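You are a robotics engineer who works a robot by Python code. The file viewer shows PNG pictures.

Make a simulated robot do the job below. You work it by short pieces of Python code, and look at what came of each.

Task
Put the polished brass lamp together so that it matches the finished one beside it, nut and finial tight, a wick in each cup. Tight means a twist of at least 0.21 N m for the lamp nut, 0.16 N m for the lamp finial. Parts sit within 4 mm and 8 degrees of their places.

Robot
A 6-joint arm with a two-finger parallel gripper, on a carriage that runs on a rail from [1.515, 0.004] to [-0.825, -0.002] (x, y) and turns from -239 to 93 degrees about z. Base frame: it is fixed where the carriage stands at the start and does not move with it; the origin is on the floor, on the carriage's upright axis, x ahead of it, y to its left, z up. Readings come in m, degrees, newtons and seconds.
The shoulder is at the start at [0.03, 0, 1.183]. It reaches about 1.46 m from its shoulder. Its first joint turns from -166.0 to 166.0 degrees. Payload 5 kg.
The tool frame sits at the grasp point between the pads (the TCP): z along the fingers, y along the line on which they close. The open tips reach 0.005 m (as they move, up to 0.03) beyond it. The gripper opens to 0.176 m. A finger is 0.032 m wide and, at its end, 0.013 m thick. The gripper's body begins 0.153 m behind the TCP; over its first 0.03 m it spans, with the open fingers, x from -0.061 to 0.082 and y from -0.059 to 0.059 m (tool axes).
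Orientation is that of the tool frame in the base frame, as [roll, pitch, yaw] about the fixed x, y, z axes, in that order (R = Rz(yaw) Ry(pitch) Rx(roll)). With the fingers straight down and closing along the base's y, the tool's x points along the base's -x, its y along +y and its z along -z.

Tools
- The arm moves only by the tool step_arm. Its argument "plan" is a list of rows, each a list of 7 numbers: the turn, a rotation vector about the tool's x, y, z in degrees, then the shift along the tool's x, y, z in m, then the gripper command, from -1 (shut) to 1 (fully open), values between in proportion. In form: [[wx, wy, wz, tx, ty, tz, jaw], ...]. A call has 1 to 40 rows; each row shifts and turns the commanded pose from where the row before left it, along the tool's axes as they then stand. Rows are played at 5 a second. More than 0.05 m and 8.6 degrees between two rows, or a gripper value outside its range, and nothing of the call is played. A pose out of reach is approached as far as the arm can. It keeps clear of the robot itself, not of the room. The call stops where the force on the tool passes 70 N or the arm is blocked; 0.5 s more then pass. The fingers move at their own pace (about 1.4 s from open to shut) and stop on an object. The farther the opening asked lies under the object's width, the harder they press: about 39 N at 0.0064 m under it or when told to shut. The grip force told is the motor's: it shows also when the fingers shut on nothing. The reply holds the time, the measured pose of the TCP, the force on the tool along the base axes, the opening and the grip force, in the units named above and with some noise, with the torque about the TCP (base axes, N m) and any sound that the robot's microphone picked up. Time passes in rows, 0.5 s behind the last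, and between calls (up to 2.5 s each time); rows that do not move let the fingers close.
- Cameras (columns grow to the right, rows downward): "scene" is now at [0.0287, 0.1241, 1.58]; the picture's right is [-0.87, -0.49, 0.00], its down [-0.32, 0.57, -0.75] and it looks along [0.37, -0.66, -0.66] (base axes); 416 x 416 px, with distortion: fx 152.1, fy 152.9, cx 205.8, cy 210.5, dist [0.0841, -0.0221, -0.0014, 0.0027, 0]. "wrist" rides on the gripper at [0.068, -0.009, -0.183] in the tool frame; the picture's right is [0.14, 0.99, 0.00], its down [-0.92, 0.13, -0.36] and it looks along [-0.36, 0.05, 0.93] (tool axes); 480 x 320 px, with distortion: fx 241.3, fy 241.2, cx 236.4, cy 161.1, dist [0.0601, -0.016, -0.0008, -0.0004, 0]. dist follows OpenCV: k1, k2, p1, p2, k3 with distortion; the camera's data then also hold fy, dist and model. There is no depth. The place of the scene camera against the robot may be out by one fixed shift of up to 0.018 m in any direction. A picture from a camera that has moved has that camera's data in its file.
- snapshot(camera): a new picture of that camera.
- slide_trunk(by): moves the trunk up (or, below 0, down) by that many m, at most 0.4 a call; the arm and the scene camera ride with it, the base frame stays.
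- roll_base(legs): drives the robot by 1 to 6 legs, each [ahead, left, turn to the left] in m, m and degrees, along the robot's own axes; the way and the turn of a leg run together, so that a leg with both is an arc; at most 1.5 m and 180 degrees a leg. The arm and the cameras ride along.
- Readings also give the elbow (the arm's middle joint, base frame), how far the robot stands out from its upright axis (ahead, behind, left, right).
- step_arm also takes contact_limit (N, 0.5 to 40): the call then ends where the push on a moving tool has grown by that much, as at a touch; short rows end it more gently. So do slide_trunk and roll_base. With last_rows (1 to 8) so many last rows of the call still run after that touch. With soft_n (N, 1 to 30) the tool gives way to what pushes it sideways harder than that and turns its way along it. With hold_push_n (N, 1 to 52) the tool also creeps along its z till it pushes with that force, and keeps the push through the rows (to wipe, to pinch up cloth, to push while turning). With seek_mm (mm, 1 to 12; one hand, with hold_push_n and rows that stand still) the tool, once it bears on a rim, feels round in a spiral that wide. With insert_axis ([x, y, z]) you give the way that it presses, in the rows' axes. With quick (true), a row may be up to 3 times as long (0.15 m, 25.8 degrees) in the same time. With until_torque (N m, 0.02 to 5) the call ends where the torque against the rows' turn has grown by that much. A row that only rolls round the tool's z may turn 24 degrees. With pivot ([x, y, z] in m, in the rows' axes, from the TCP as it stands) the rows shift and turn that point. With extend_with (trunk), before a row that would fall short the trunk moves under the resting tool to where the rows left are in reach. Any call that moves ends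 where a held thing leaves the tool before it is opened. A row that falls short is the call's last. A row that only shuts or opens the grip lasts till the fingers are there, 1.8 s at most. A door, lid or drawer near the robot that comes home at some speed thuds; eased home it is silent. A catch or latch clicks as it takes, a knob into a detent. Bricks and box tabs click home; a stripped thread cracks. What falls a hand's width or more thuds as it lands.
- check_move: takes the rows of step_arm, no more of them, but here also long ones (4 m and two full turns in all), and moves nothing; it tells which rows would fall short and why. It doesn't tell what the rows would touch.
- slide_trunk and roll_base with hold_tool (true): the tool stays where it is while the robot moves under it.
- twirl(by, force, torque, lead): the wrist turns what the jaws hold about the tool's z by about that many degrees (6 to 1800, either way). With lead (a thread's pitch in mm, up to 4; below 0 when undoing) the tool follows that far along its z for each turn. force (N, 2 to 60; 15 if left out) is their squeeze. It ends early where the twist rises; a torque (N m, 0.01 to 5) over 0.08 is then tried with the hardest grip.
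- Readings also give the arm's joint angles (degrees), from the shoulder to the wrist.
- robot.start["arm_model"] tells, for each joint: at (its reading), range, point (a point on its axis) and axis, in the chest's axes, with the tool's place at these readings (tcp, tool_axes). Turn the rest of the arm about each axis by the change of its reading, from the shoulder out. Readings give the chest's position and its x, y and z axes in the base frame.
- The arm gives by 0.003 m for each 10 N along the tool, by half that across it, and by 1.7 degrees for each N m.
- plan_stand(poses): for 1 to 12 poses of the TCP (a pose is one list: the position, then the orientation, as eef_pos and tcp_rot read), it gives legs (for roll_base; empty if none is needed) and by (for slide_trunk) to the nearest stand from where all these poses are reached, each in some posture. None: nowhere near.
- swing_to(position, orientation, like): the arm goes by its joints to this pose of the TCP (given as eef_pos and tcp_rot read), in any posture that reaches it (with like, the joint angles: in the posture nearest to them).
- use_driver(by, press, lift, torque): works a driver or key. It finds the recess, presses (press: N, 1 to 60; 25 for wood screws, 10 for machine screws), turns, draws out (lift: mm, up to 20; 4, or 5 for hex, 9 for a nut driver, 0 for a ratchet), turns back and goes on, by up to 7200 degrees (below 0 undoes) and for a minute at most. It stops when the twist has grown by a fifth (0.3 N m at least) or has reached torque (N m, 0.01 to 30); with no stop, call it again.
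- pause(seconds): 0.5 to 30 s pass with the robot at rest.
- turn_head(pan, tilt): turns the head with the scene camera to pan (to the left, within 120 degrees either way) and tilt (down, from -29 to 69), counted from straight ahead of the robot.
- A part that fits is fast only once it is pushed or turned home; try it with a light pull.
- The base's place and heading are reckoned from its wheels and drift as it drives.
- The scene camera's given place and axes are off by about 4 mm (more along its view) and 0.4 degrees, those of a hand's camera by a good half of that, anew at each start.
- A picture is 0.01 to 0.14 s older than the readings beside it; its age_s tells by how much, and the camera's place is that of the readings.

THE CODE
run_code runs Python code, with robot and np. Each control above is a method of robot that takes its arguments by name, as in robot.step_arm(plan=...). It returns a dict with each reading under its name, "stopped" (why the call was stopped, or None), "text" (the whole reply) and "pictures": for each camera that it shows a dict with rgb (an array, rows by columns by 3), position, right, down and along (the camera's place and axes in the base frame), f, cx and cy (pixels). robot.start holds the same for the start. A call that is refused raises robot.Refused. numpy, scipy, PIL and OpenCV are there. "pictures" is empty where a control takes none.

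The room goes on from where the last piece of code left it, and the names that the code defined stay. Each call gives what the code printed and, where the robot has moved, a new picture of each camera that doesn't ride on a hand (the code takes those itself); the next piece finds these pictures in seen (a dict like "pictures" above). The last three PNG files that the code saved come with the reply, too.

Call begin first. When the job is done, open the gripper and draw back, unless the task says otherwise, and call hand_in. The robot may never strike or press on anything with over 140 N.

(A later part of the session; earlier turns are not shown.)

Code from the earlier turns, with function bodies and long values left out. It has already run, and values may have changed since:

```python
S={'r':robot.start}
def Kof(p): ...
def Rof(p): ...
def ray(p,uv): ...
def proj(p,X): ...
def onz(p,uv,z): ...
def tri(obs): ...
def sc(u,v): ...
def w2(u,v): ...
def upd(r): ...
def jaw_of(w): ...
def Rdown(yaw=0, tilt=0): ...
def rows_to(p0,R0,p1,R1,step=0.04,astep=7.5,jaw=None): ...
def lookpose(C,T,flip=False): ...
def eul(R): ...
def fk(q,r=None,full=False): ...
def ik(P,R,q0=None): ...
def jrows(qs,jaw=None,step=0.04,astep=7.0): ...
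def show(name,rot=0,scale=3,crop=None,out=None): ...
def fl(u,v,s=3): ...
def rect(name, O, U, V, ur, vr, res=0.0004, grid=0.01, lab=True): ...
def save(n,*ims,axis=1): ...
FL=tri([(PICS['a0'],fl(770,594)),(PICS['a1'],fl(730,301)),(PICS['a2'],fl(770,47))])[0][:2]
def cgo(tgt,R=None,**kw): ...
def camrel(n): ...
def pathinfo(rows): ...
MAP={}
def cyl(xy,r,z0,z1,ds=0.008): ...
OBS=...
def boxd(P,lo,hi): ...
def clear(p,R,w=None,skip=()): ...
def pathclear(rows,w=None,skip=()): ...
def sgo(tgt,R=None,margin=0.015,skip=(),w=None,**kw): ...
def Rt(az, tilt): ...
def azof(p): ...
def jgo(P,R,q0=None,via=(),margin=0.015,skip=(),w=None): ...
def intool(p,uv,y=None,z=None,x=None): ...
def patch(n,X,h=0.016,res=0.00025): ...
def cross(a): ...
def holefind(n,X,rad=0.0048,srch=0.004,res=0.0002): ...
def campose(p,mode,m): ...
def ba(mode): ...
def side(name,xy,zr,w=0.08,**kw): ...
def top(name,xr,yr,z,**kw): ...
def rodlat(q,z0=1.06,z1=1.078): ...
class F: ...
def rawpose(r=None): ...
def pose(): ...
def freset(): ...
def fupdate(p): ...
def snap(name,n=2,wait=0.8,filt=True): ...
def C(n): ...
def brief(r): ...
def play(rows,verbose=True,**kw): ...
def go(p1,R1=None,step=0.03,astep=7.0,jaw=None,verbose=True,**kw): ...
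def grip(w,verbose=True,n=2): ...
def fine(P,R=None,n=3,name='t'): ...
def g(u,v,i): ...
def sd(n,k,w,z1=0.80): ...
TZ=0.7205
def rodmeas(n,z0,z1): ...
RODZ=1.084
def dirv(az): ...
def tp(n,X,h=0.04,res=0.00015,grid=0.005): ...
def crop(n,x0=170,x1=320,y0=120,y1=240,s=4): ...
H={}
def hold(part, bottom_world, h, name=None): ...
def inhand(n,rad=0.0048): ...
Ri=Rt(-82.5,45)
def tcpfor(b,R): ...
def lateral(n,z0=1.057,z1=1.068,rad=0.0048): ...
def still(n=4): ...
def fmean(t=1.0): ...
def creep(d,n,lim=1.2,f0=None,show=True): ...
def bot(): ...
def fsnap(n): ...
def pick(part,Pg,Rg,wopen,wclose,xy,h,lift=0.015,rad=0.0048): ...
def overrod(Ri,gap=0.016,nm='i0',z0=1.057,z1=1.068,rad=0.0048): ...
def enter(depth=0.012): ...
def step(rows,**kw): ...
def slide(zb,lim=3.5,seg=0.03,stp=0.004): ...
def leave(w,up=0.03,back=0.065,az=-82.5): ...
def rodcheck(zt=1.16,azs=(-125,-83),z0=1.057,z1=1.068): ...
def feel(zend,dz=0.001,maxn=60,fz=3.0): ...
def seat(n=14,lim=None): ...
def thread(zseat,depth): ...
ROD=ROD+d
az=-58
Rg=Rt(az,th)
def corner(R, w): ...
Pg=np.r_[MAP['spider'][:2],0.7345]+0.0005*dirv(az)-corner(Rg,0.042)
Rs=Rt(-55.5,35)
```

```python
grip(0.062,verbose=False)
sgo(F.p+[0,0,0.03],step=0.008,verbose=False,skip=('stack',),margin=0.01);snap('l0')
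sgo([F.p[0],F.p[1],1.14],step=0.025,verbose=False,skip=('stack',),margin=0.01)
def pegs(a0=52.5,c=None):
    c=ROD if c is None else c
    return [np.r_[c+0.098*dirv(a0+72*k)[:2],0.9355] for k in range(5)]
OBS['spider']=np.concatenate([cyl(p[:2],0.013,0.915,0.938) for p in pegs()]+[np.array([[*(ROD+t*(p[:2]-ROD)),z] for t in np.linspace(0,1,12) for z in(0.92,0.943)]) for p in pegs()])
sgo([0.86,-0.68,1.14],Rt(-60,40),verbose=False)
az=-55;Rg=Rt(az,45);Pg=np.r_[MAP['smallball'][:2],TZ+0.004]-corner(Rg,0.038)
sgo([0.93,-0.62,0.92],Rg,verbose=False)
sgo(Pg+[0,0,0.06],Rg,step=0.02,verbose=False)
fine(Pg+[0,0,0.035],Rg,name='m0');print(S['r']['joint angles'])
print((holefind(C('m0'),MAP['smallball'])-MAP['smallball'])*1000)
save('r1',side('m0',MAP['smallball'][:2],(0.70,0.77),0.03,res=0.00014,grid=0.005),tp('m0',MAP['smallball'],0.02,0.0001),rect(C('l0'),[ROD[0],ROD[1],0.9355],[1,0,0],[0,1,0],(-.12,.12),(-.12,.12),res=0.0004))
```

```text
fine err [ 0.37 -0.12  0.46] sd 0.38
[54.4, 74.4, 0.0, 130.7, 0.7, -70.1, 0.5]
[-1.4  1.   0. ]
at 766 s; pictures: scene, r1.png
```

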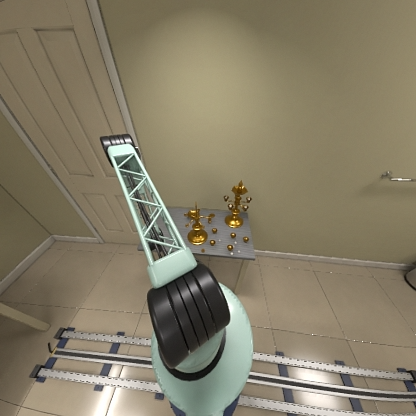

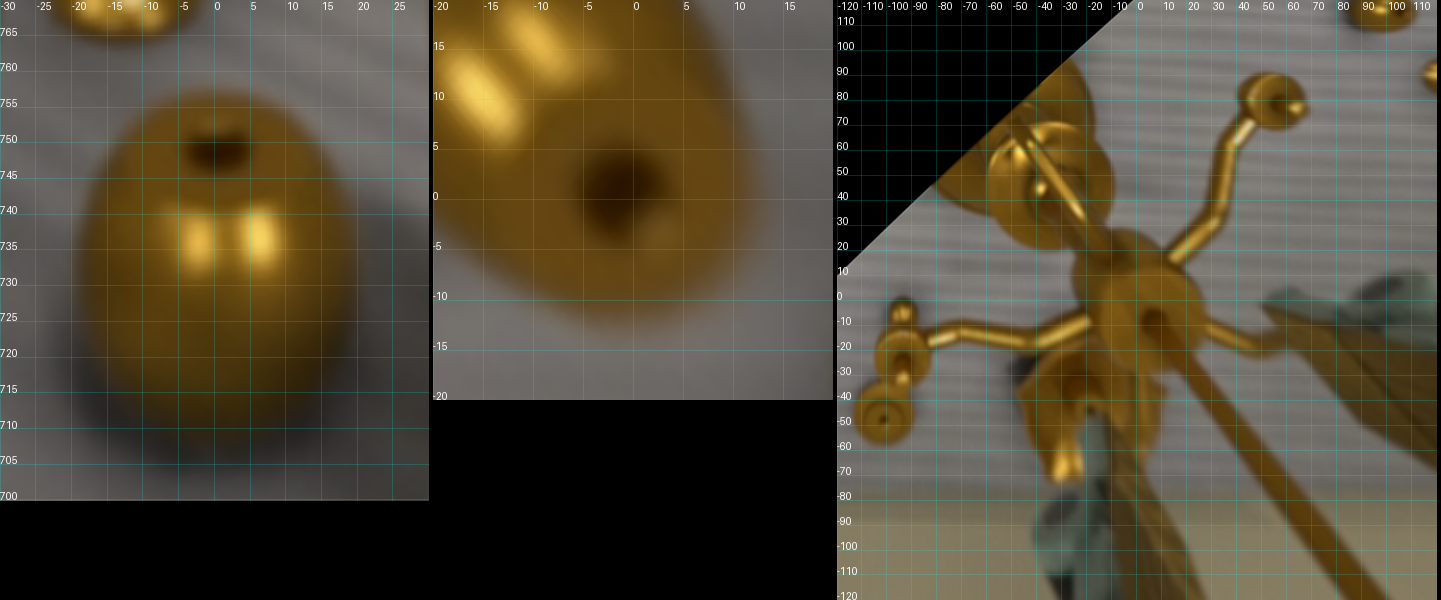

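```python
MAP['smallball']=MAP['smallball']+[-0.0008,0.0002,0]
Pg=np.r_[MAP['smallball'][:2],TZ+0.004]-corner(Rg,0.038)
pick('smallball',Pg,Rg,0.058,0.031,MAP['smallball'][:2],0.029)
assert S['r']['mean force'][2]<-1
sgo(F.p+[0,0,0.07],step=0.012,verbose=False)
sgo([0.88,-0.65,1.02],step=0.02,verbose=False)
sgo([0.78,-0.68,1.15],Rt(-72,45),step=0.02,astep=3,verbose=False)
overrod(Ri)
print(thread(0.944,0.03))
```

```text
fine err [ 0.02  0.09 -0.12] sd 0.33
[ 0.0187 -0.0001  0.0318]
p0 hole off: ahead 0.13, tool y 0.88 mm
t 772.8 est [ 0.9397 -0.5787  0.7562] pos [0.9404, -0.5781, 0.7559] rot [180.0, 45.1, 125.4] F [0.02, -0.15, 0.31] open 0.0388 gf 37.1 stop None
p1 hole off: ahead 0.00, tool y 0.00 mm
t 775.8 est [ 0.9395 -0.5786  0.7713] pos [0.9396, -0.5792, 0.7716] rot [-179.9, 45.0, 125.4] F [-0.24, 0.12, -2.31] open 0.0388 gf 37.2 stop None
p2 hole off: ahead -0.11, tool y -0.16 mm
fine err [-0.29  0.07 -0.08] sd 0.34
i0 hole off: ahead 0.77, tool y -0.30 mm
rod -0.25 (w 6.7) part 0.62
i0 hole off: ahead 0.77, tool y -0.30 mm
rod -0.95 (w 6.7) part 0.01
i0 hole off: ahead 0.77, tool y -0.30 mm
rod -0.40 (w 6.8) part -0.66
f0 [ 0.21  0.05 -2.4 ]
   [ 0.6174 -0.6871  1.084 ] [-2.3  0.   2. ]
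   [ 0.6169 -0.6871  1.083 ] [-1.4  0.4  0.3]
   [ 0.6164 -0.687   1.082 ] [-1.   0.4  0.2]
True [ 0.616  -0.6868  1.052 ]
slid to [ 0.616  -0.6868  0.95  ]
seat at [ 0.616  -0.6868  0.946 ] dF [-1.7 -0.5  4. ] None 3
True
at 838 s; pictures: scene, r1.png
```

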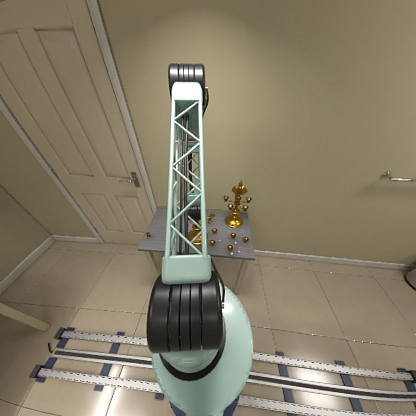

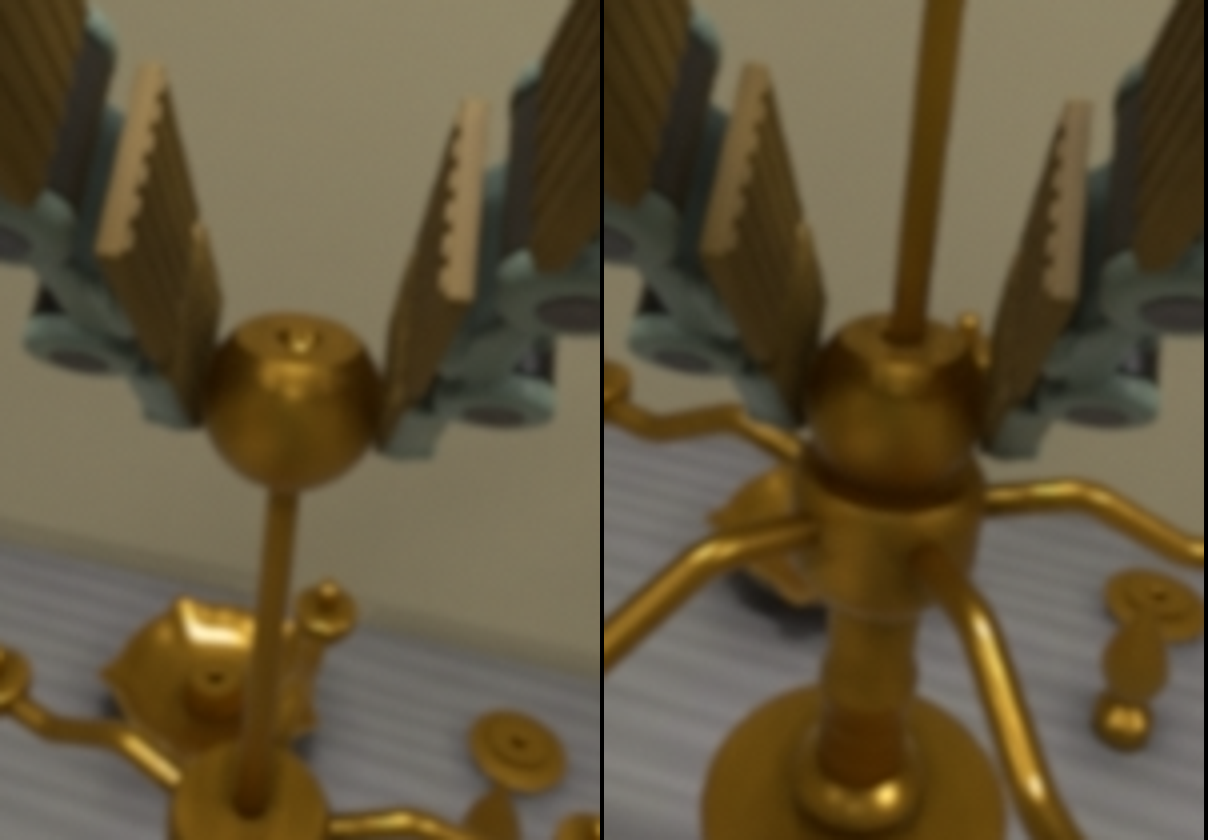

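```python
grip(0.07,verbose=False)
sgo([F.p[0],F.p[1],1.15],step=0.025,verbose=False,skip=('stack',),margin=0.004)
OBS['finial']=cyl([0.5267,-0.862],0.015,TZ,0.795)
Pq=np.array([0.56,-0.83,1.17]);az=azof(Pq)
sgo([0.60,-0.72,1.17],Rt(az,35),verbose=False)
sgo(Pq,Rt(az,0),verbose=False,astep=4);print(S['r']['joint angles'])
Rg=Rt(-90,0);MAP['smalldisc']=np.array([0.5095,-0.945,0.732])
sgo([0.515,-0.935,1.05],Rg,verbose=False)
print(clear(np.array([0.5095,-0.945,0.75]),Rg))
sgo([0.512,-0.943,0.83],Rg,step=0.02,verbose=False)
fine([0.5095,-0.945,0.80],Rg,name='m0');print(S['r']['joint angles'])
print((holefind(C('m0'),MAP['smalldisc'])-MAP['smalldisc'])*1000)
show('m0',2,2)
save('r1',tp('m0',MAP['smalldisc'],0.035,0.00014))
```

```text
Traceback (most recent call last):
  File "code62", line 7, in <module>
    sgo(Pq,Rt(az,0),verbose=False,astep=4);print(S['r']['joint angles'])
    ~~~^^^^^^^^^^^^^^^^^^^^^^^^^^^^^^^^^^^
  File "code18", line 40, in sgo
    return cgo(tgt,R,**kw)
  File "code13", line 12, in cgo
    if 'every' not in t: raise Exception(t)
                         ^^^^^^^^^^^^^^^^^^
Exception: would fall short: row 1, 2 (row 1: the arm can't take that pose from this posture; short by 0.028 m and 9.0 degrees; another posture of the arm reaches the last pose; with extend_with the robot looks for a place from which the rows are in reach)
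at 842 s; pictures: scene
```

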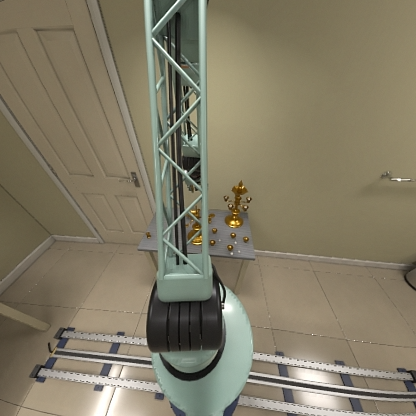

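```python
def tiltnow(): return float(np.degrees(np.arccos(np.clip(-F.R[2,2],-1,1))))
def settilt(t,**kw):
    az=azof(F.p);sgo(F.p,Rt(az,tiltnow()),verbose=False,astep=4,**kw);sgo(F.p,Rt(az,t),verbose=False,astep=4,**kw);print(S['r']['joint angles'])
settilt(0)
Rg=Rt(-90,0);MAP['smalldisc']=np.array([0.5095,-0.945,0.732])
sgo([0.53,-0.90,1.17],Rg,verbose=False)
sgo([0.515,-0.935,1.05],Rg,verbose=False)
print(clear(np.array([0.5095,-0.945,0.75]),Rg))
sgo([0.512,-0.943,0.83],Rg,step=0.02,verbose=False)
fine([0.5095,-0.945,0.80],Rg,name='m0');print(S['r']['joint angles'])
print((holefind(C('m0'),MAP['smalldisc'])-MAP['smalldisc'])*1000)
show('m0',2,2)
save('r1',tp('m0',MAP['smalldisc'],0.035,0.00014))
```

```text
[84.5, 34.6, 0.0, 108.3, 0.3, 36.9, -0.2]
{'rod': (0.169, 0.234), 'base': (0.187, 0.158), 'lamp': (0.016, 0.016), 'wall': (0.03, 0.075), 'stack': (0.149, 0.199), 'bowl': (0.157, 0.044), 'spider': (0.077, 0.13), 'finial': (0.108, 0.051)}
fine err [-0.02  0.03 -0.23] sd 0.38
[91.3, 73.1, 0.0, 71.0, 0.3, 35.9, -1.1]
[ 1.4 -3.4  0. ]
at 856 s; pictures: scene, m0.png, r1.png
```

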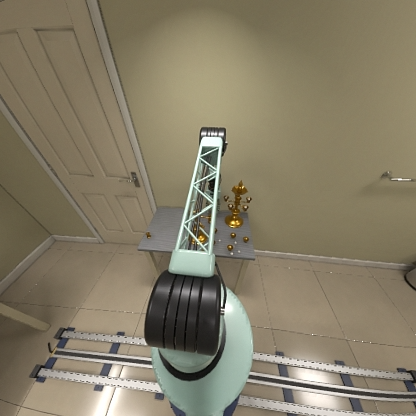

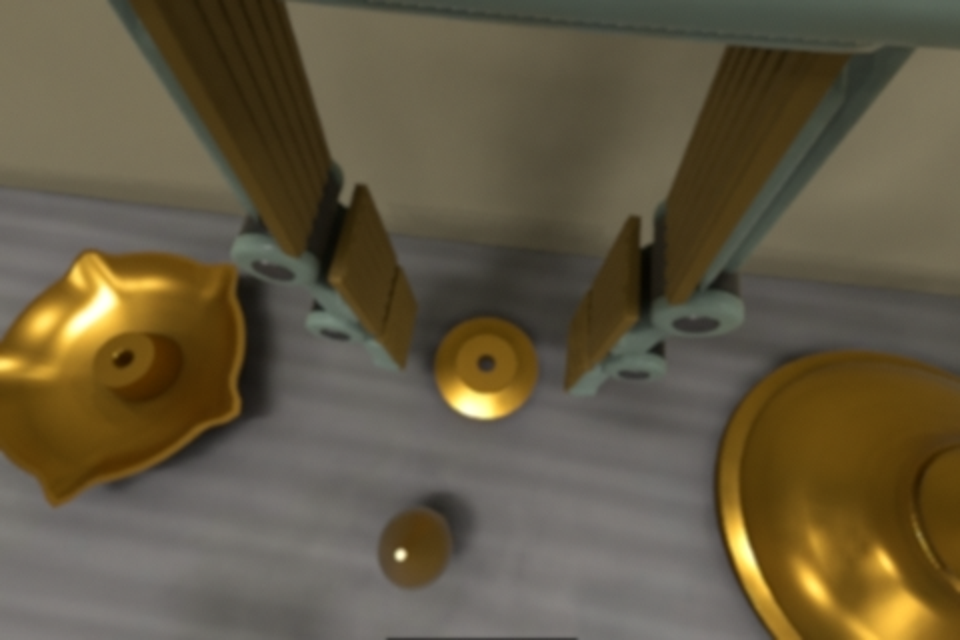

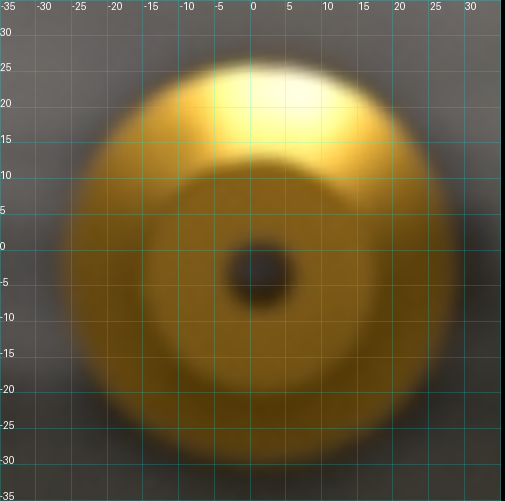

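```python
MAP['smalldisc']=np.array([0.5109,-0.9484,0.7315]);xy=MAP['smalldisc'][:2]
def touchdown(xy,Rg,z0,n=14):
    H.update(b=np.array([0,0,0.029]))
    r=go(np.r_[xy,z0+0.004],Rg,step=0.005,contact_limit=3,verbose=False);assert not r['stopped']
    fine(np.r_[xy,z0],Rg,n=3,name='p0')
    return creep([0,0,-0.0007],n,lim=1.0,show=False)
def take(part,xy,h,wclose,lift=0.01,rad=0.0048):
    fsnap('p0');hold(part,np.r_[xy,TZ],h);print(H['b']);inhand('p0',rad)
    grip(wclose,n=4);fsnap('p1');inhand('p1',rad);H['b'][1]=0
    go(F.p+[0,0,lift],step=0.002,verbose=False);snap('p2');brief(S['r']);inhand('p2',rad)
    save('r1',crop('p0',y0=100),crop('p2',y0=100))
touchdown(xy,Rg,0.754)
go(F.p+[0,0,0.0011],verbose=False)
take('smalldisc',xy,0.011,0.052)
```

```text
fine err [ 0.01 -0.15 -0.02] sd 0.34
bottom [ 0.5109 -0.9486  0.7194] dF [-0.4 -0.1  2. ] 
[0.0002 0.     0.029 ]
p0 hole off: ahead 0.60, tool y 0.60 mm
t 874.5 est [ 0.5109 -0.9486  0.7495] pos [0.5109, -0.9484, 0.7493] rot [180.0, 0.0, 90.2] F [0.07, 0.13, 0.57] open 0.0556 gf 18.4 stop None
p1 hole off: ahead 0.40, tool y -0.20 mm
t 877.6 est [ 0.5111 -0.9487  0.7589] pos [0.5114, -0.9492, 0.7581] rot [180.0, 0.0, 90.2] F [-0.1, 0.41, -1.48] open 0.0556 gf 18.3 stop None
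p2 hole off: ahead 0.40, tool y -0.00 mm
at 878 s; pictures: scene, r1.png
```

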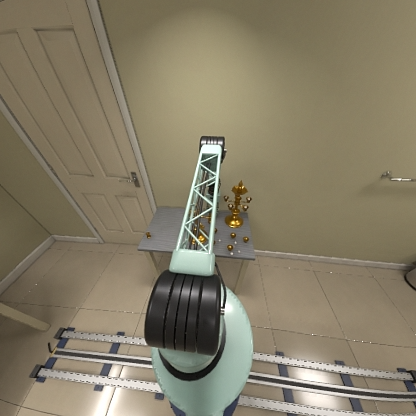

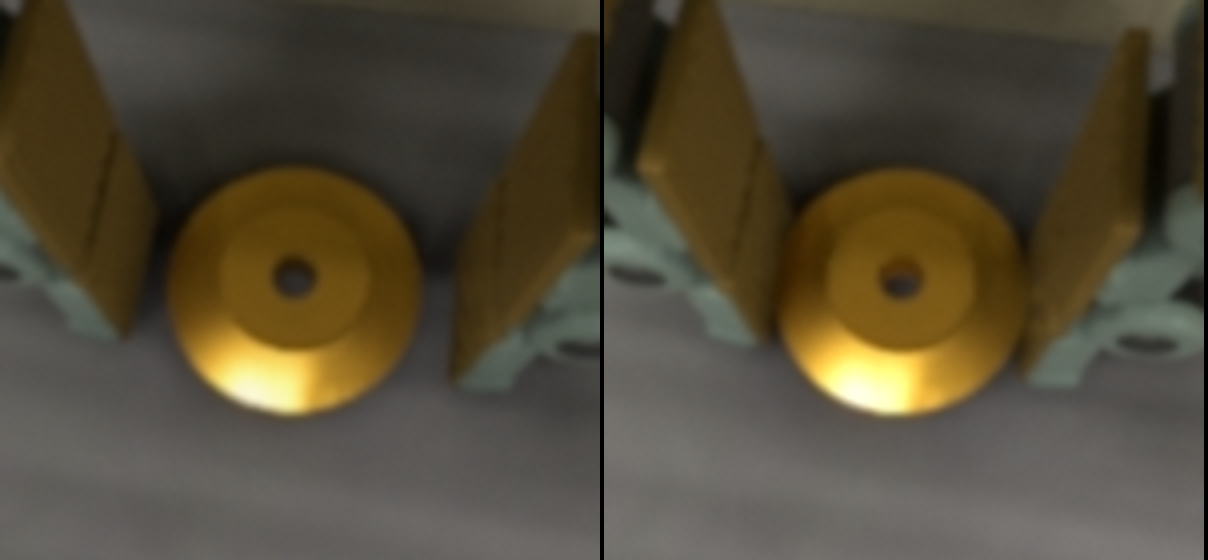

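```python
H['b'][0]-=0.0004
sgo([0.515,-0.945,0.84],step=0.012,verbose=False,margin=0.01)
sgo([0.53,-0.93,1.14],step=0.02,verbose=False)
def above(R,gap=0.008):
    sgo(tcpfor([ROD[0],ROD[1],RODZ+gap+0.02],R),R,step=0.015,astep=3,verbose=False,margin=0.008)
    fine(tcpfor([ROD[0],ROD[1],RODZ+gap],R),R,n=5,name='i0');print(S['r']['joint angles']);inhand('i0')
above(Rg)
print(thread(0.974,0.015))
```

```text
fine err [-0.01  0.31  0.01] sd 0.32
[82.9, 36.2, 0.0, 113.8, 0.7, 30.1, 7.0]
i0 hole off: ahead -0.20, tool y -0.20 mm
f0 [-0.03 -0.01 -1.37]
   [ 0.6165 -0.6871  1.084 ] [ 0.1 -0.9  0.6]
   [ 0.6165 -0.6874  1.083 ] [-0.3 -0.5  1. ]
   [ 0.6165 -0.6874  1.079 ] [-0.5 -1.9  0.6]
True [ 0.6164 -0.6879  1.068 ]
slid to [ 0.6164 -0.6879  0.98  ]
seat at [ 0.6164 -0.6879  0.975 ] dF [-2.2 -0.8  3.3] None 4
True
at 927 s; pictures: scene, r1.png
```

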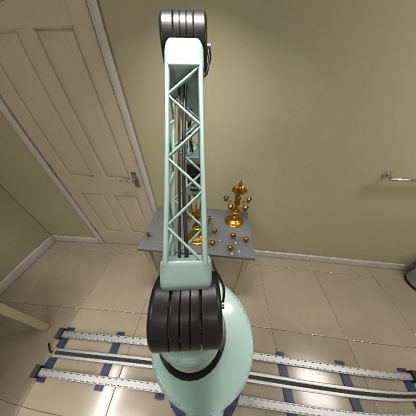

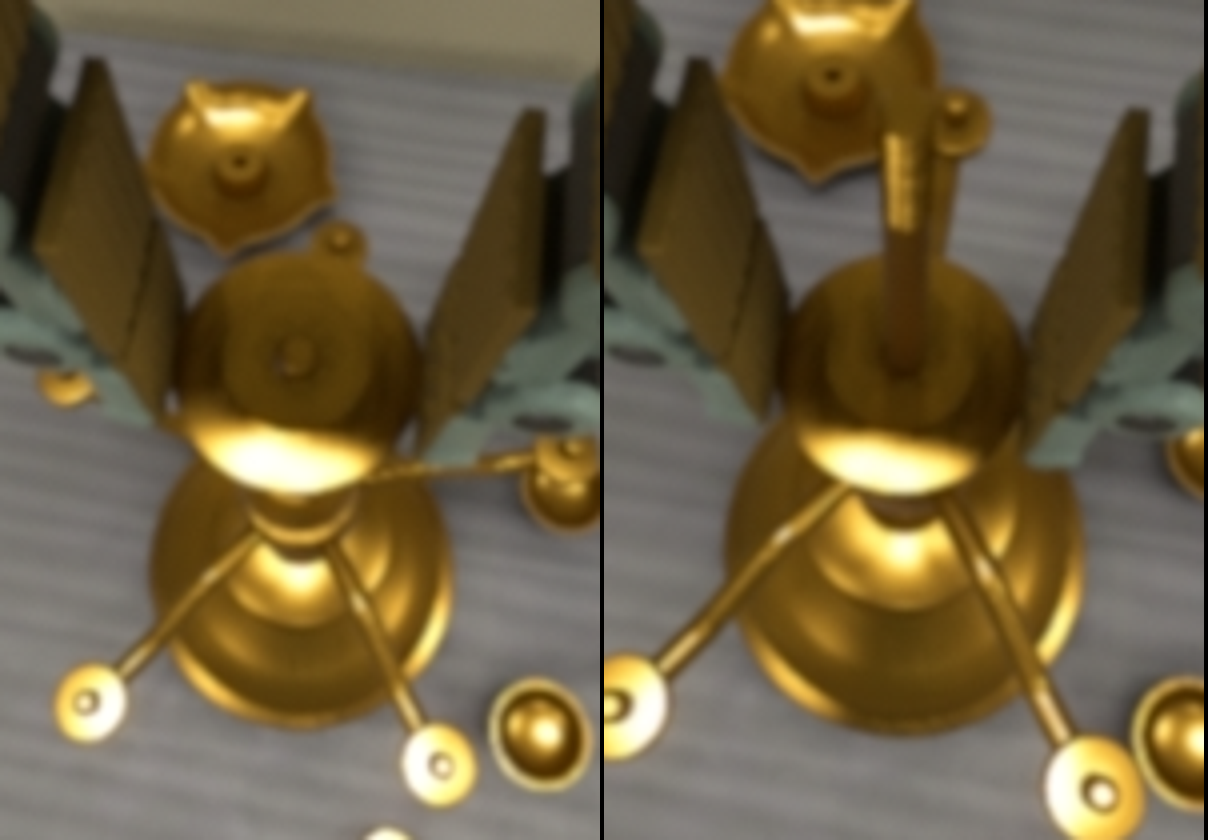

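```python
grip(0.075,verbose=False)
sgo([F.p[0],F.p[1],1.14],step=0.025,verbose=False,skip=('stack',),margin=0.004)
Rg=Rt(-60,0)
sgo([0.90,-0.68,1.14],Rg,verbose=False)
grip(0.055,verbose=False)
xy=MAP['baluster'][:2]
sgo(np.r_[xy,0.85],Rg,verbose=False)
fine(np.r_[xy,0.82],Rg,name='m0');print(S['r']['joint angles'])
X=holefind(C('m0'),MAP['baluster']);print((X-MAP['baluster'])*1000)
save('r1',tp('m0',MAP['baluster'],0.035,0.00014),side('m0',xy,(0.66,0.82),0.03,res=0.0003))
```

```text
fine err [0.04 0.14 0.1 ] sd 0.38
[53.4, 64.8, 0.0, 94.6, 1.1, 20.8, 5.9]
[ 0.  -0.4  0. ]
at 940 s; pictures: scene, r1.png
```

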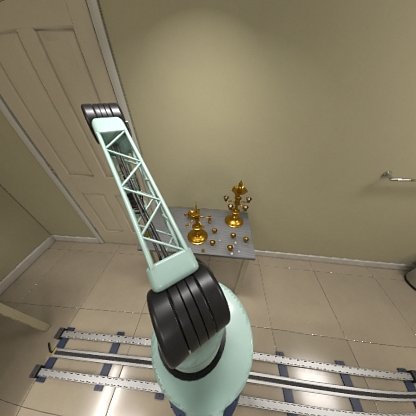

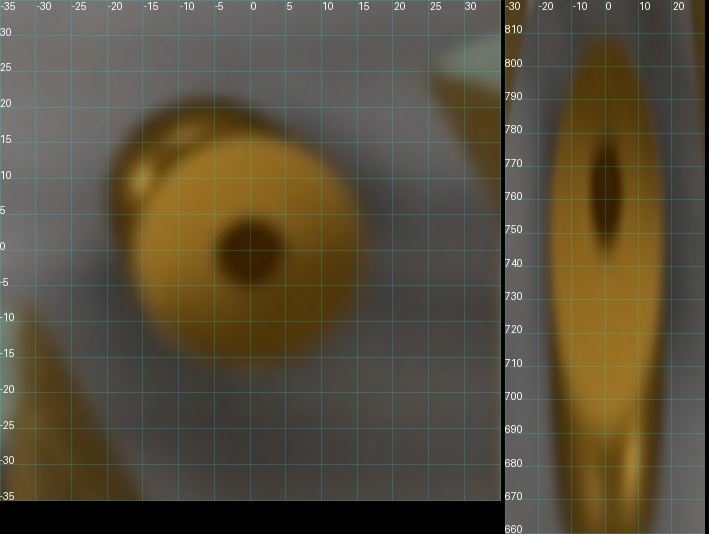

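```python
xy=X[:2];Pg=np.r_[xy,0.767]
pick('baluster',Pg,Rg,0.055,0.027,xy,0.042)
assert S['r']['mean force'][2]<-0.7
sgo(F.p+[0,0,0.08],step=0.012,verbose=False)
sgo([0.85,-0.69,1.17],step=0.02,verbose=False)
Rg=Rt(-85,0);above(Rg)
print(thread(0.985,0.04))
```

```text
fine err [0.22 0.02 0.12] sd 0.34
[ 0.0001 -0.0001  0.0466]
p0 hole off: ahead -1.19, tool y -0.47 mm
t 947.5 est [ 1.0161 -0.647   0.7671] pos [1.0171, -0.647, 0.7674] rot [-179.9, -0.1, 119.9] F [-0.06, 0.14, 0.19] open 0.032 gf 22.8 stop None
p1 hole off: ahead -1.27, tool y -0.19 mm
t 950.6 est [ 1.0161 -0.6471  0.7823] pos [1.0158, -0.6474, 0.7833] rot [-179.7, -0.1, 120.1] F [0.06, -0.05, -1.58] open 0.032 gf 22.9 stop None
p2 hole off: ahead -1.27, tool y -0.19 mm
fine err [0.1  0.25 0.01] sd 0.32
[82.9, 34.9, 0.0, 113.4, 0.3, 31.6, 2.3]
i0 hole off: ahead -0.80, tool y 0.07 mm
f0 [-0.14 -0.09 -1.64]
   [ 0.6166 -0.6872  1.084 ] [ 0.1 -0.7  1.3]
   [ 0.6166 -0.6872  1.068 ] [ 1.  -1.7  0.3]
   [ 0.617  -0.6879  1.044 ] [ 0.9 -2.6  0.2]
True [ 0.6172 -0.6884  1.042 ]
bottom [ 0.6172 -0.6884  1.0026] F [-0.4, -1.9, -1.1] stopped in row 4: the force on the tool changed by
  ease [-0.04 -0.3   0.  ] [-0.2 -1.4 -0.3]
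slid to [ 0.6172 -0.6887  0.991 ]
seat at [ 0.6172 -0.6887  0.986 ] dF [ 0.2 -0.5  3.9] None 4
True
at 1016 s; pictures: scene, r1.png
```

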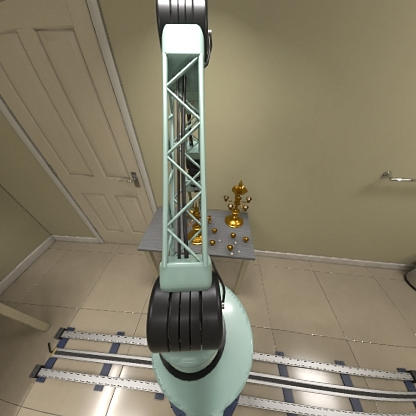

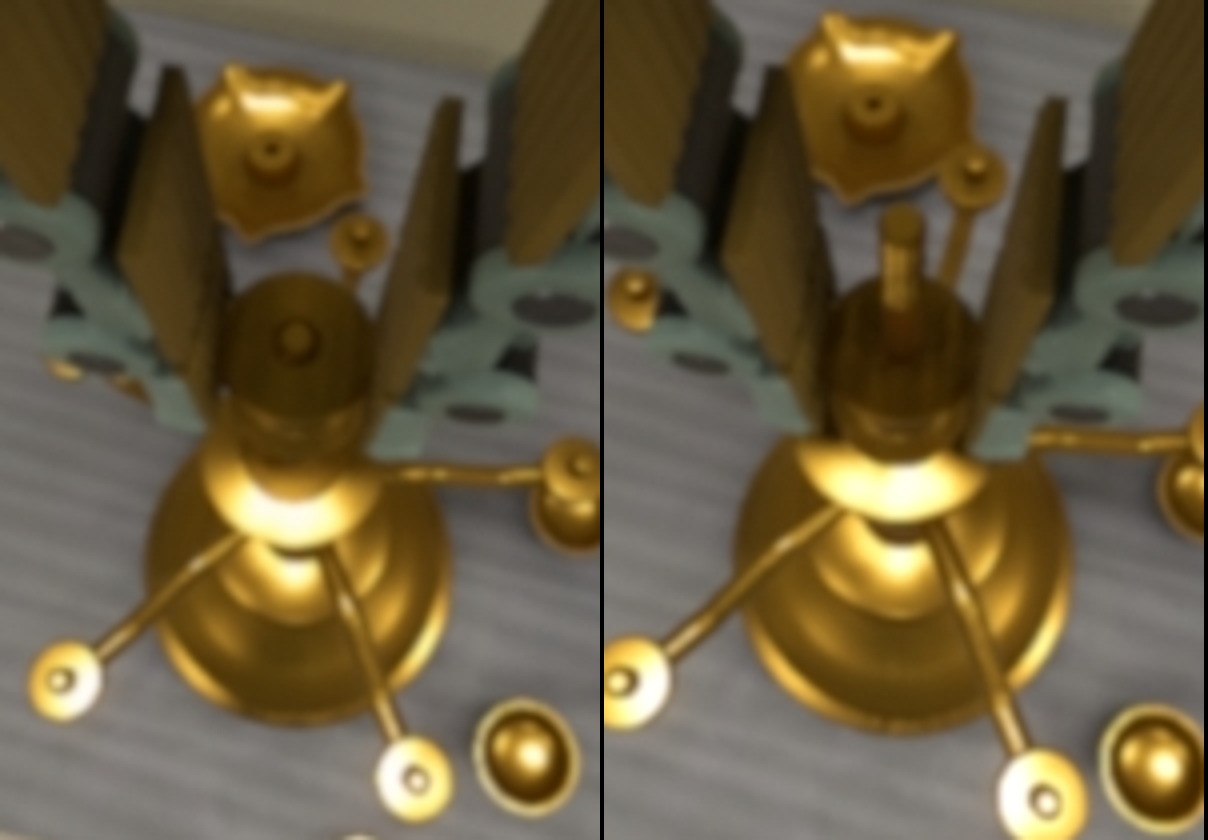

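```python
grip(0.06,verbose=False)
sgo([F.p[0],F.p[1],1.14],step=0.025,verbose=False,skip=('stack',),margin=0.004)
OBS['stack']=np.r_[cyl(ROD,0.04,0.77,0.85),cyl(ROD,0.028,0.85,0.99),cyl(ROD,0.017,0.99,1.03)]
Rg=Rt(-90,0);xy=MAP['bowl'][:2]
sgo(np.r_[xy,1.14],Rg,verbose=False);grip(0.176,verbose=False)
sgo(np.r_[xy,0.84],Rg,verbose=False)
fine(np.r_[xy,0.82],Rg,name='m0');print(S['r']['joint angles'])
X=holefind(C('m0'),MAP['bowl']);print((X-MAP['bowl'])*1000)
save('r1',rect(C('m0'),[X[0],X[1],0.7535],[1,0,0],[0,1,0],(-.08,.08),(-.08,.08),res=0.00022),rect(C('b0'),[FL[0],FL[1],1.060],[1,0,0],[0,1,0],(-.08,.08),(-.08,.08),res=0.00022))
save('r2',side('c0',xy,(0.68,0.80),0.07,res=0.0002,grid=0.005),side('a5',FL,(1.0,1.12),0.07,res=0.0002,grid=0.005))
```

```text
fine err [0.07 0.15 0.22] sd 0.38
[80.4, 71.0, 0.0, 73.4, -0.2, 35.6, 10.1]
[-0.2  0.6  0. ]
at 1029 s; pictures: scene, r1.png, r2.png
```

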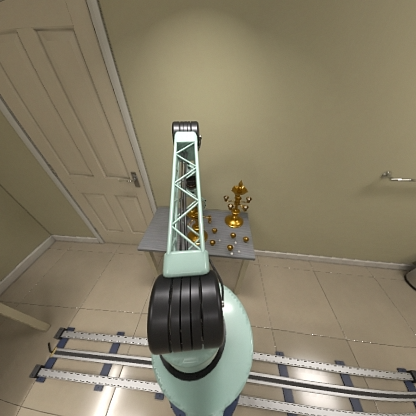

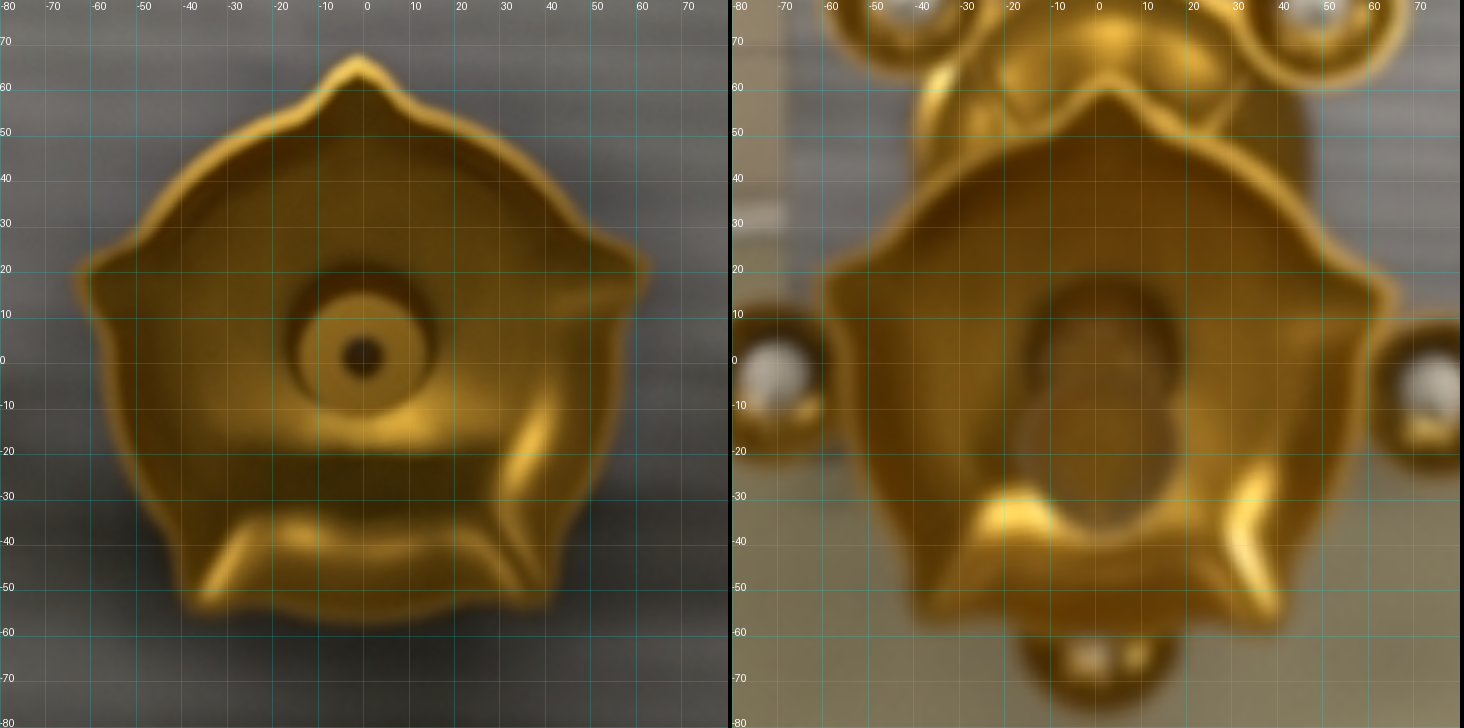

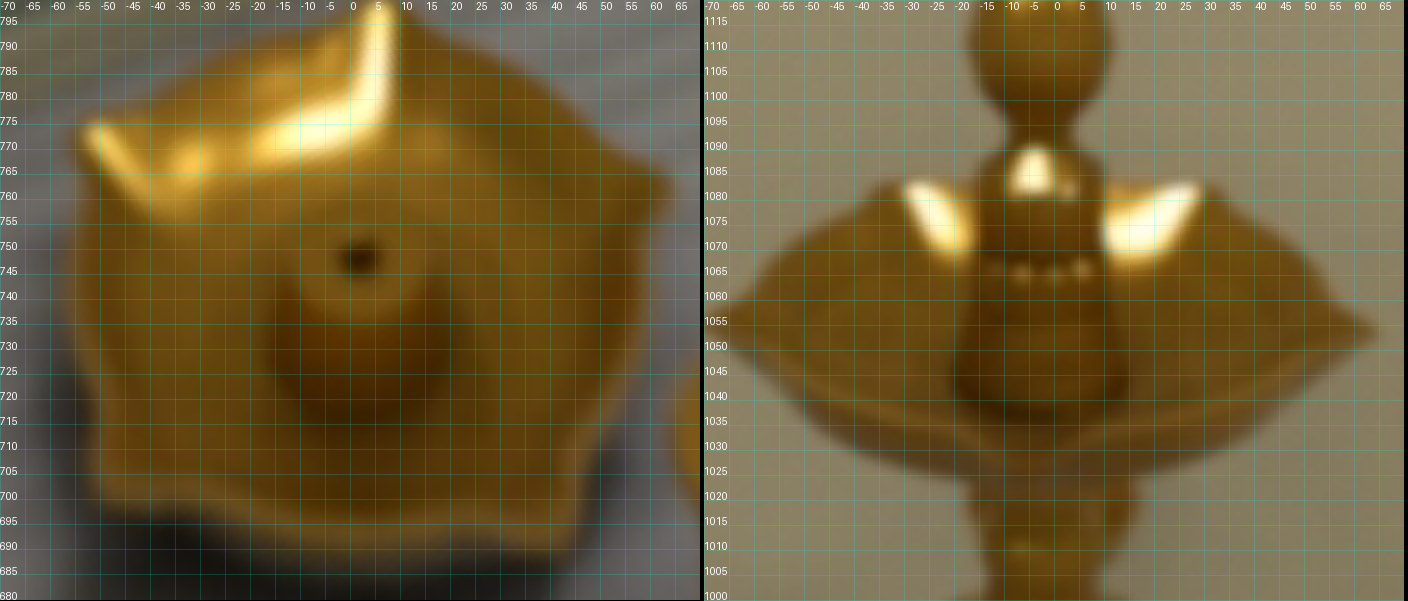

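```python
MAP['bowl']=X*[1,1,1];xy=X[:2]
grip(0.044,verbose=False);del OBS['bowl']
hit=touchdown(xy,Rg,0.7735,n=14);print(hit)
go(F.p+[0,0,0.0015],verbose=False)
take('bowl',xy,0.0273,0.024,lift=0.008)
upd(robot.pause(seconds=3));snap('p3');brief(S['r']);inhand('p3')
save('r1',crop('p0',x0=110,x1=380,y0=70,y1=260,s=3),crop('p3',x0=110,x1=380,y0=70,y1=260,s=3))
```

```text
fine err [-0.    0.04  0.03] sd 0.34
bottom [ 0.6868 -0.9234  0.7347] dF [-0.9 -0.1  2.6] 
[-0.94 -0.13  2.55]
[-0.      0.      0.0447]
p0 hole off: ahead 0.60, tool y 0.40 mm
t 1055.6 est [ 0.6868 -0.9234  0.7652] pos [0.6864, -0.9222, 0.7662] rot [-180.0, 0.1, 90.1] F [0.6, -0.08, 1.06] open 0.0338 gf 36.7 stop None
p1 hole off: ahead 0.40, tool y -0.20 mm
t 1058.7 est [ 0.6867 -0.9234  0.7735] pos [0.6866, -0.923, 0.7737] rot [179.9, 0.0, 90.0] F [0.59, 0.59, 2.7] open 0.0288 gf 23.4 stop None
p2 hole off: ahead -2.60, tool y -0.40 mm
t 1062.5 est [ 0.6867 -0.9234  0.7735] pos [0.6866, -0.923, 0.7737] rot [179.9, 0.0, 90.0] F [0.69, 0.36, 2.3] open 0.0288 gf 23.2 stop None
p3 hole off: ahead -2.60, tool y -0.40 mm
at 1063 s; pictures: scene, r1.png
```

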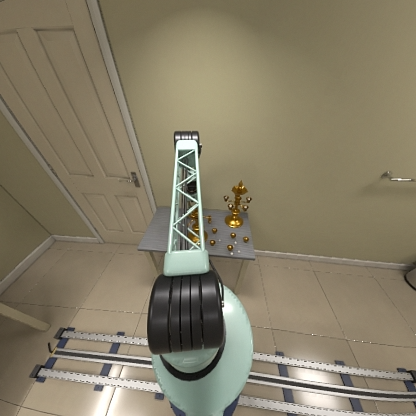

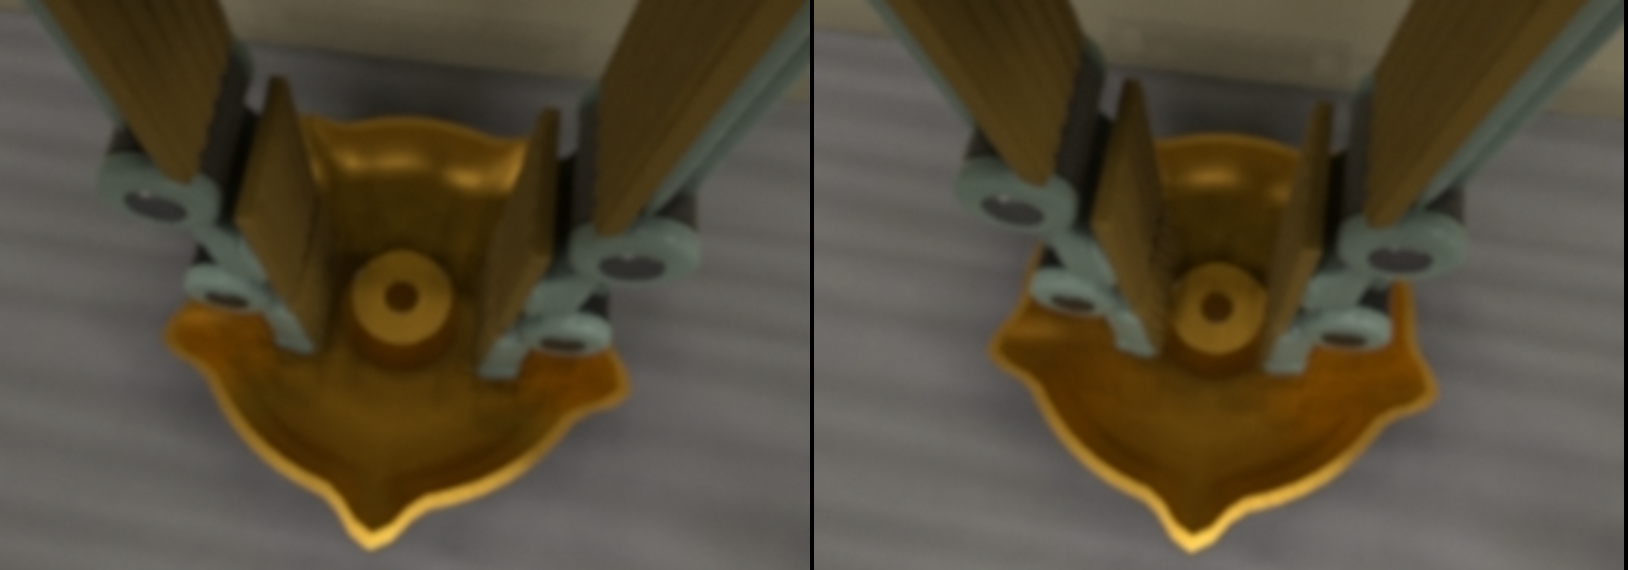

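```python
grip(0.05,verbose=False);go(F.p+[0,0,0.04],step=0.01,verbose=False);grip(0.15,verbose=False)
az=-71;Rg=Rt(az,0);u19=dirv(19)
sgo(np.r_[xy,0.81]+0.0045*u19,Rg,verbose=False)
fine(np.r_[xy,0.79]+0.0045*u19,Rg,name='m0')
X=holefind(C('m0'),MAP['bowl']);print((X-MAP['bowl'])*1000)
save('r1',rect(C('m0'),[X[0],X[1],0.7535],dirv(19),dirv(109),(-.085,.085),(-.08,.08),res=0.0002))
```

```text
fine err [-0.17 -0.02 -0.32] sd 0.36
[-1.  -1.4  0. ]
at 1071 s; pictures: scene, r1.png
```

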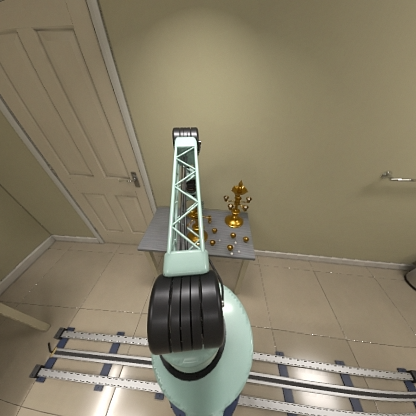

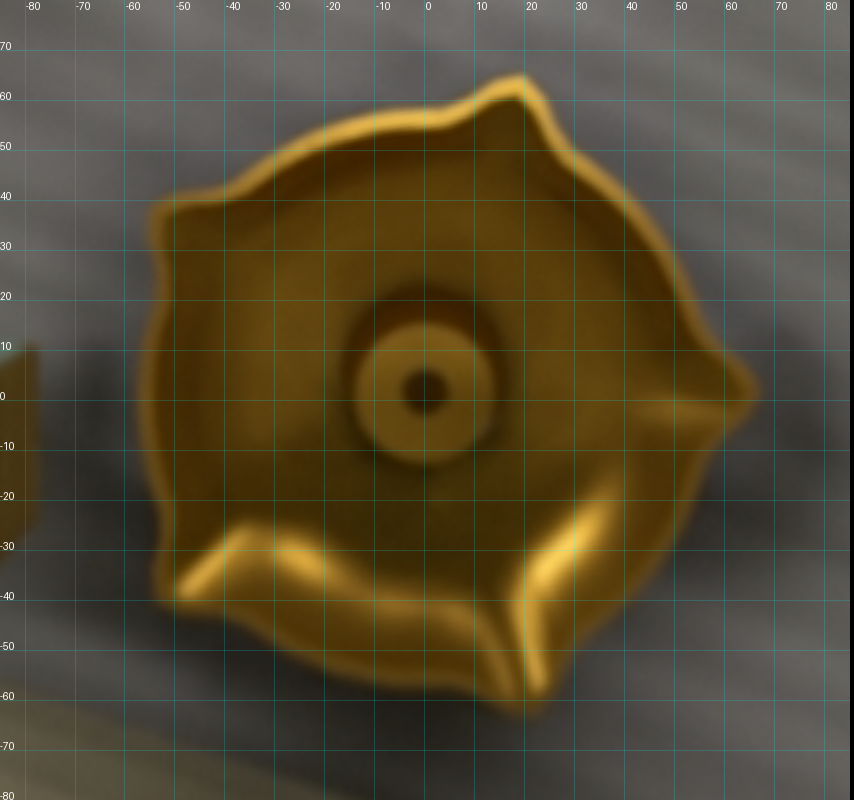

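```python
MAP['bowl']=X.copy();xy=X[:2];az=-70;Rg=Rt(az,0);Pg=np.r_[xy,0.759]+0.0047*dirv(20)
grip(0.142,verbose=False)
r=go(Pg+[0,0,0.006],Rg,step=0.005,contact_limit=3,verbose=False);assert not r['stopped']
fine(Pg,Rg,name='p0');hold('bowl',np.r_[xy,TZ],0.0273);print(H['b']);inhand('p0')
grip(0.116,n=4);fsnap('p1');inhand('p1')
go(F.p+[0,0,0.01],step=0.002,verbose=False);snap('p2');brief(S['r']);inhand('p2')
upd(robot.pause(seconds=3));snap('p3');brief(S['r']);inhand('p3')
save('r1',crop('p0',x0=110,x1=380,y0=70,y1=260,s=3),crop('p3',x0=110,x1=380,y0=70,y1=260,s=3))
```

```text
fine err [0.   0.   0.16] sd 0.33
[ 0.     -0.0047  0.0387]
p0 hole off: ahead -0.63, tool y 0.02 mm
t 1077.6 est [ 0.6903 -0.9232  0.7592] pos [0.6892, -0.9234, 0.7593] rot [-179.9, 0.2, 109.9] F [-1.45, -1.45, 1.84] open 0.1242 gf 37.7 stop None
p1 hole off: ahead -1.16, tool y 3.83 mm
t 1080.7 est [ 0.6901 -0.9232  0.7691] pos [0.6894, -0.9228, 0.7686] rot [-179.9, 0.1, 110.0] F [-0.15, 0.11, -5.59] open 0.1242 gf 37.3 stop None
p2 hole off: ahead -1.16, tool y 3.83 mm
t 1084.5 est [ 0.6901 -0.9232  0.7691] pos [0.6894, -0.9228, 0.7686] rot [-179.9, 0.1, 110.0] F [0.23, 0.02, -5.92] open 0.1242 gf 37.9 stop None
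p3 hole off: ahead -1.42, tool y 3.71 mm
at 1084 s; pictures: scene, r1.png
```

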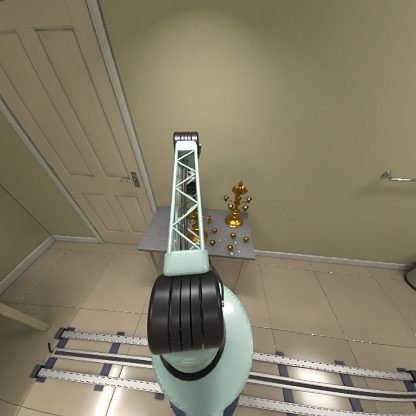

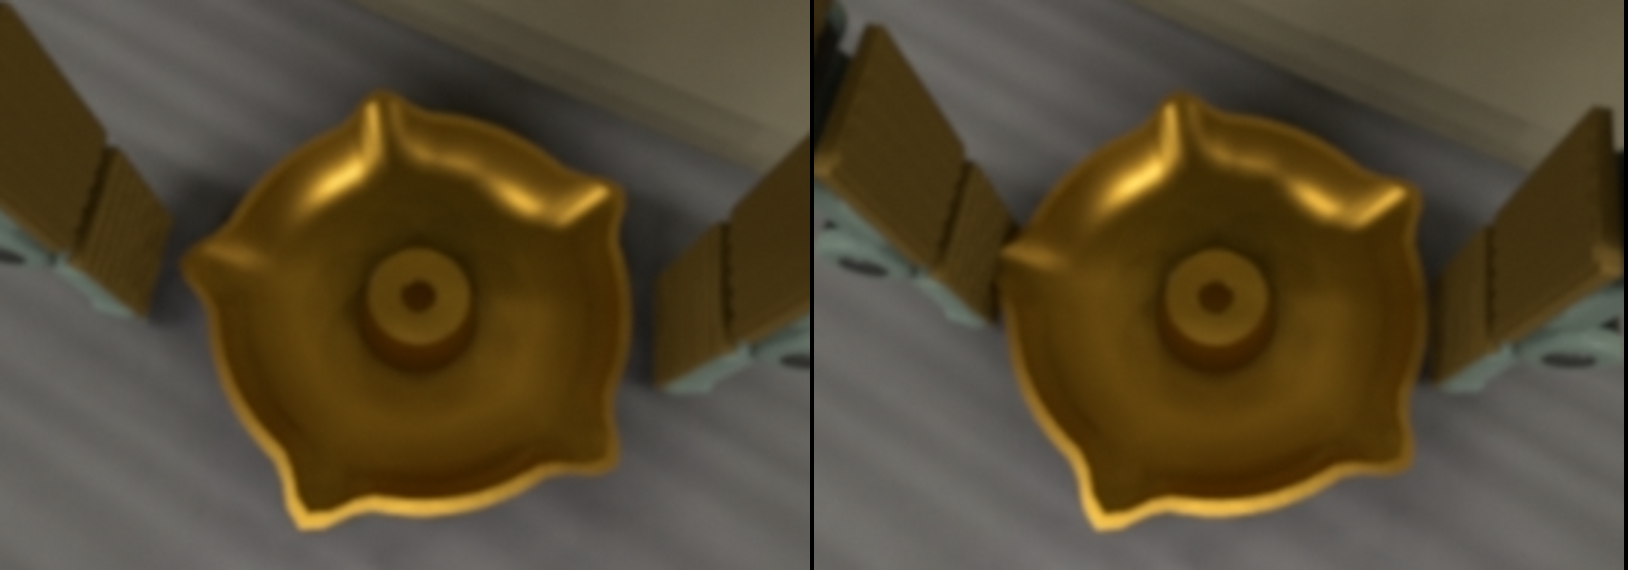

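```python
H['b'][1]=0;_,dl=inhand('p3');H['b'][0]+=dl[0]*0.7
save('r2',rect(C('i0'),[ROD[0],ROD[1],0.932],[1,0,0],[0,1,0],(-.12,.12),(-.12,.12),res=0.0003))
sgo(F.p+[0,0,0.08],step=0.012,verbose=False)
sgo([0.71,-0.90,1.16],step=0.02,verbose=False)
Rg=Rt(-73.3,0);above(Rg)
```

```text
p3 hole off: ahead -1.71, tool y -0.02 mm
fine err [-0.12 -0.11  0.01] sd 0.32
[82.8, 35.7, 0.0, 113.1, 0.0, 31.4, -9.6]
i0 hole off: ahead -0.25, tool y -0.13 mm
at 1100 s; pictures: scene, r2.png
```

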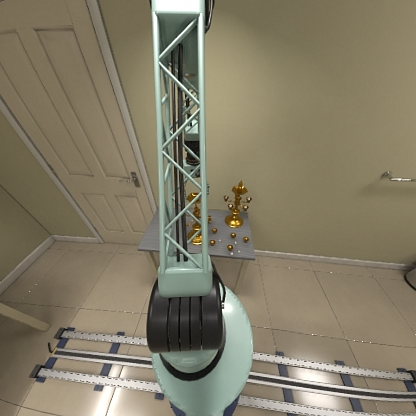

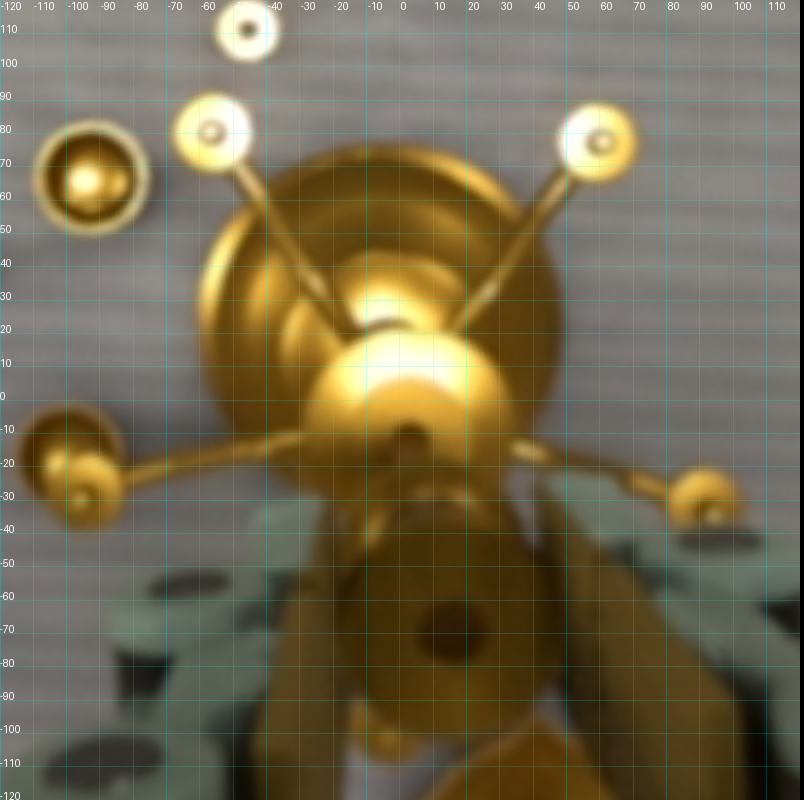

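```python
print(thread(1.027,0.028))
save('r1',crop('i1',x0=110,x1=380,y0=70,y1=260,s=3),crop('i2',x0=110,x1=380,y0=70,y1=260,s=3))
```

```text
f0 [-0.14  0.12 -5.94]
   [ 0.6163 -0.6875  1.083 ] [ 0.2 -0.8 -0.5]
True [ 0.6164 -0.6878  1.054 ]
slid to [ 0.6164 -0.6878  1.033 ]
seat at [ 0.6164 -0.6878  1.029 ] dF [-0.2  0.2  5.7] None 3
True
at 1136 s; pictures: scene, r1.png
```

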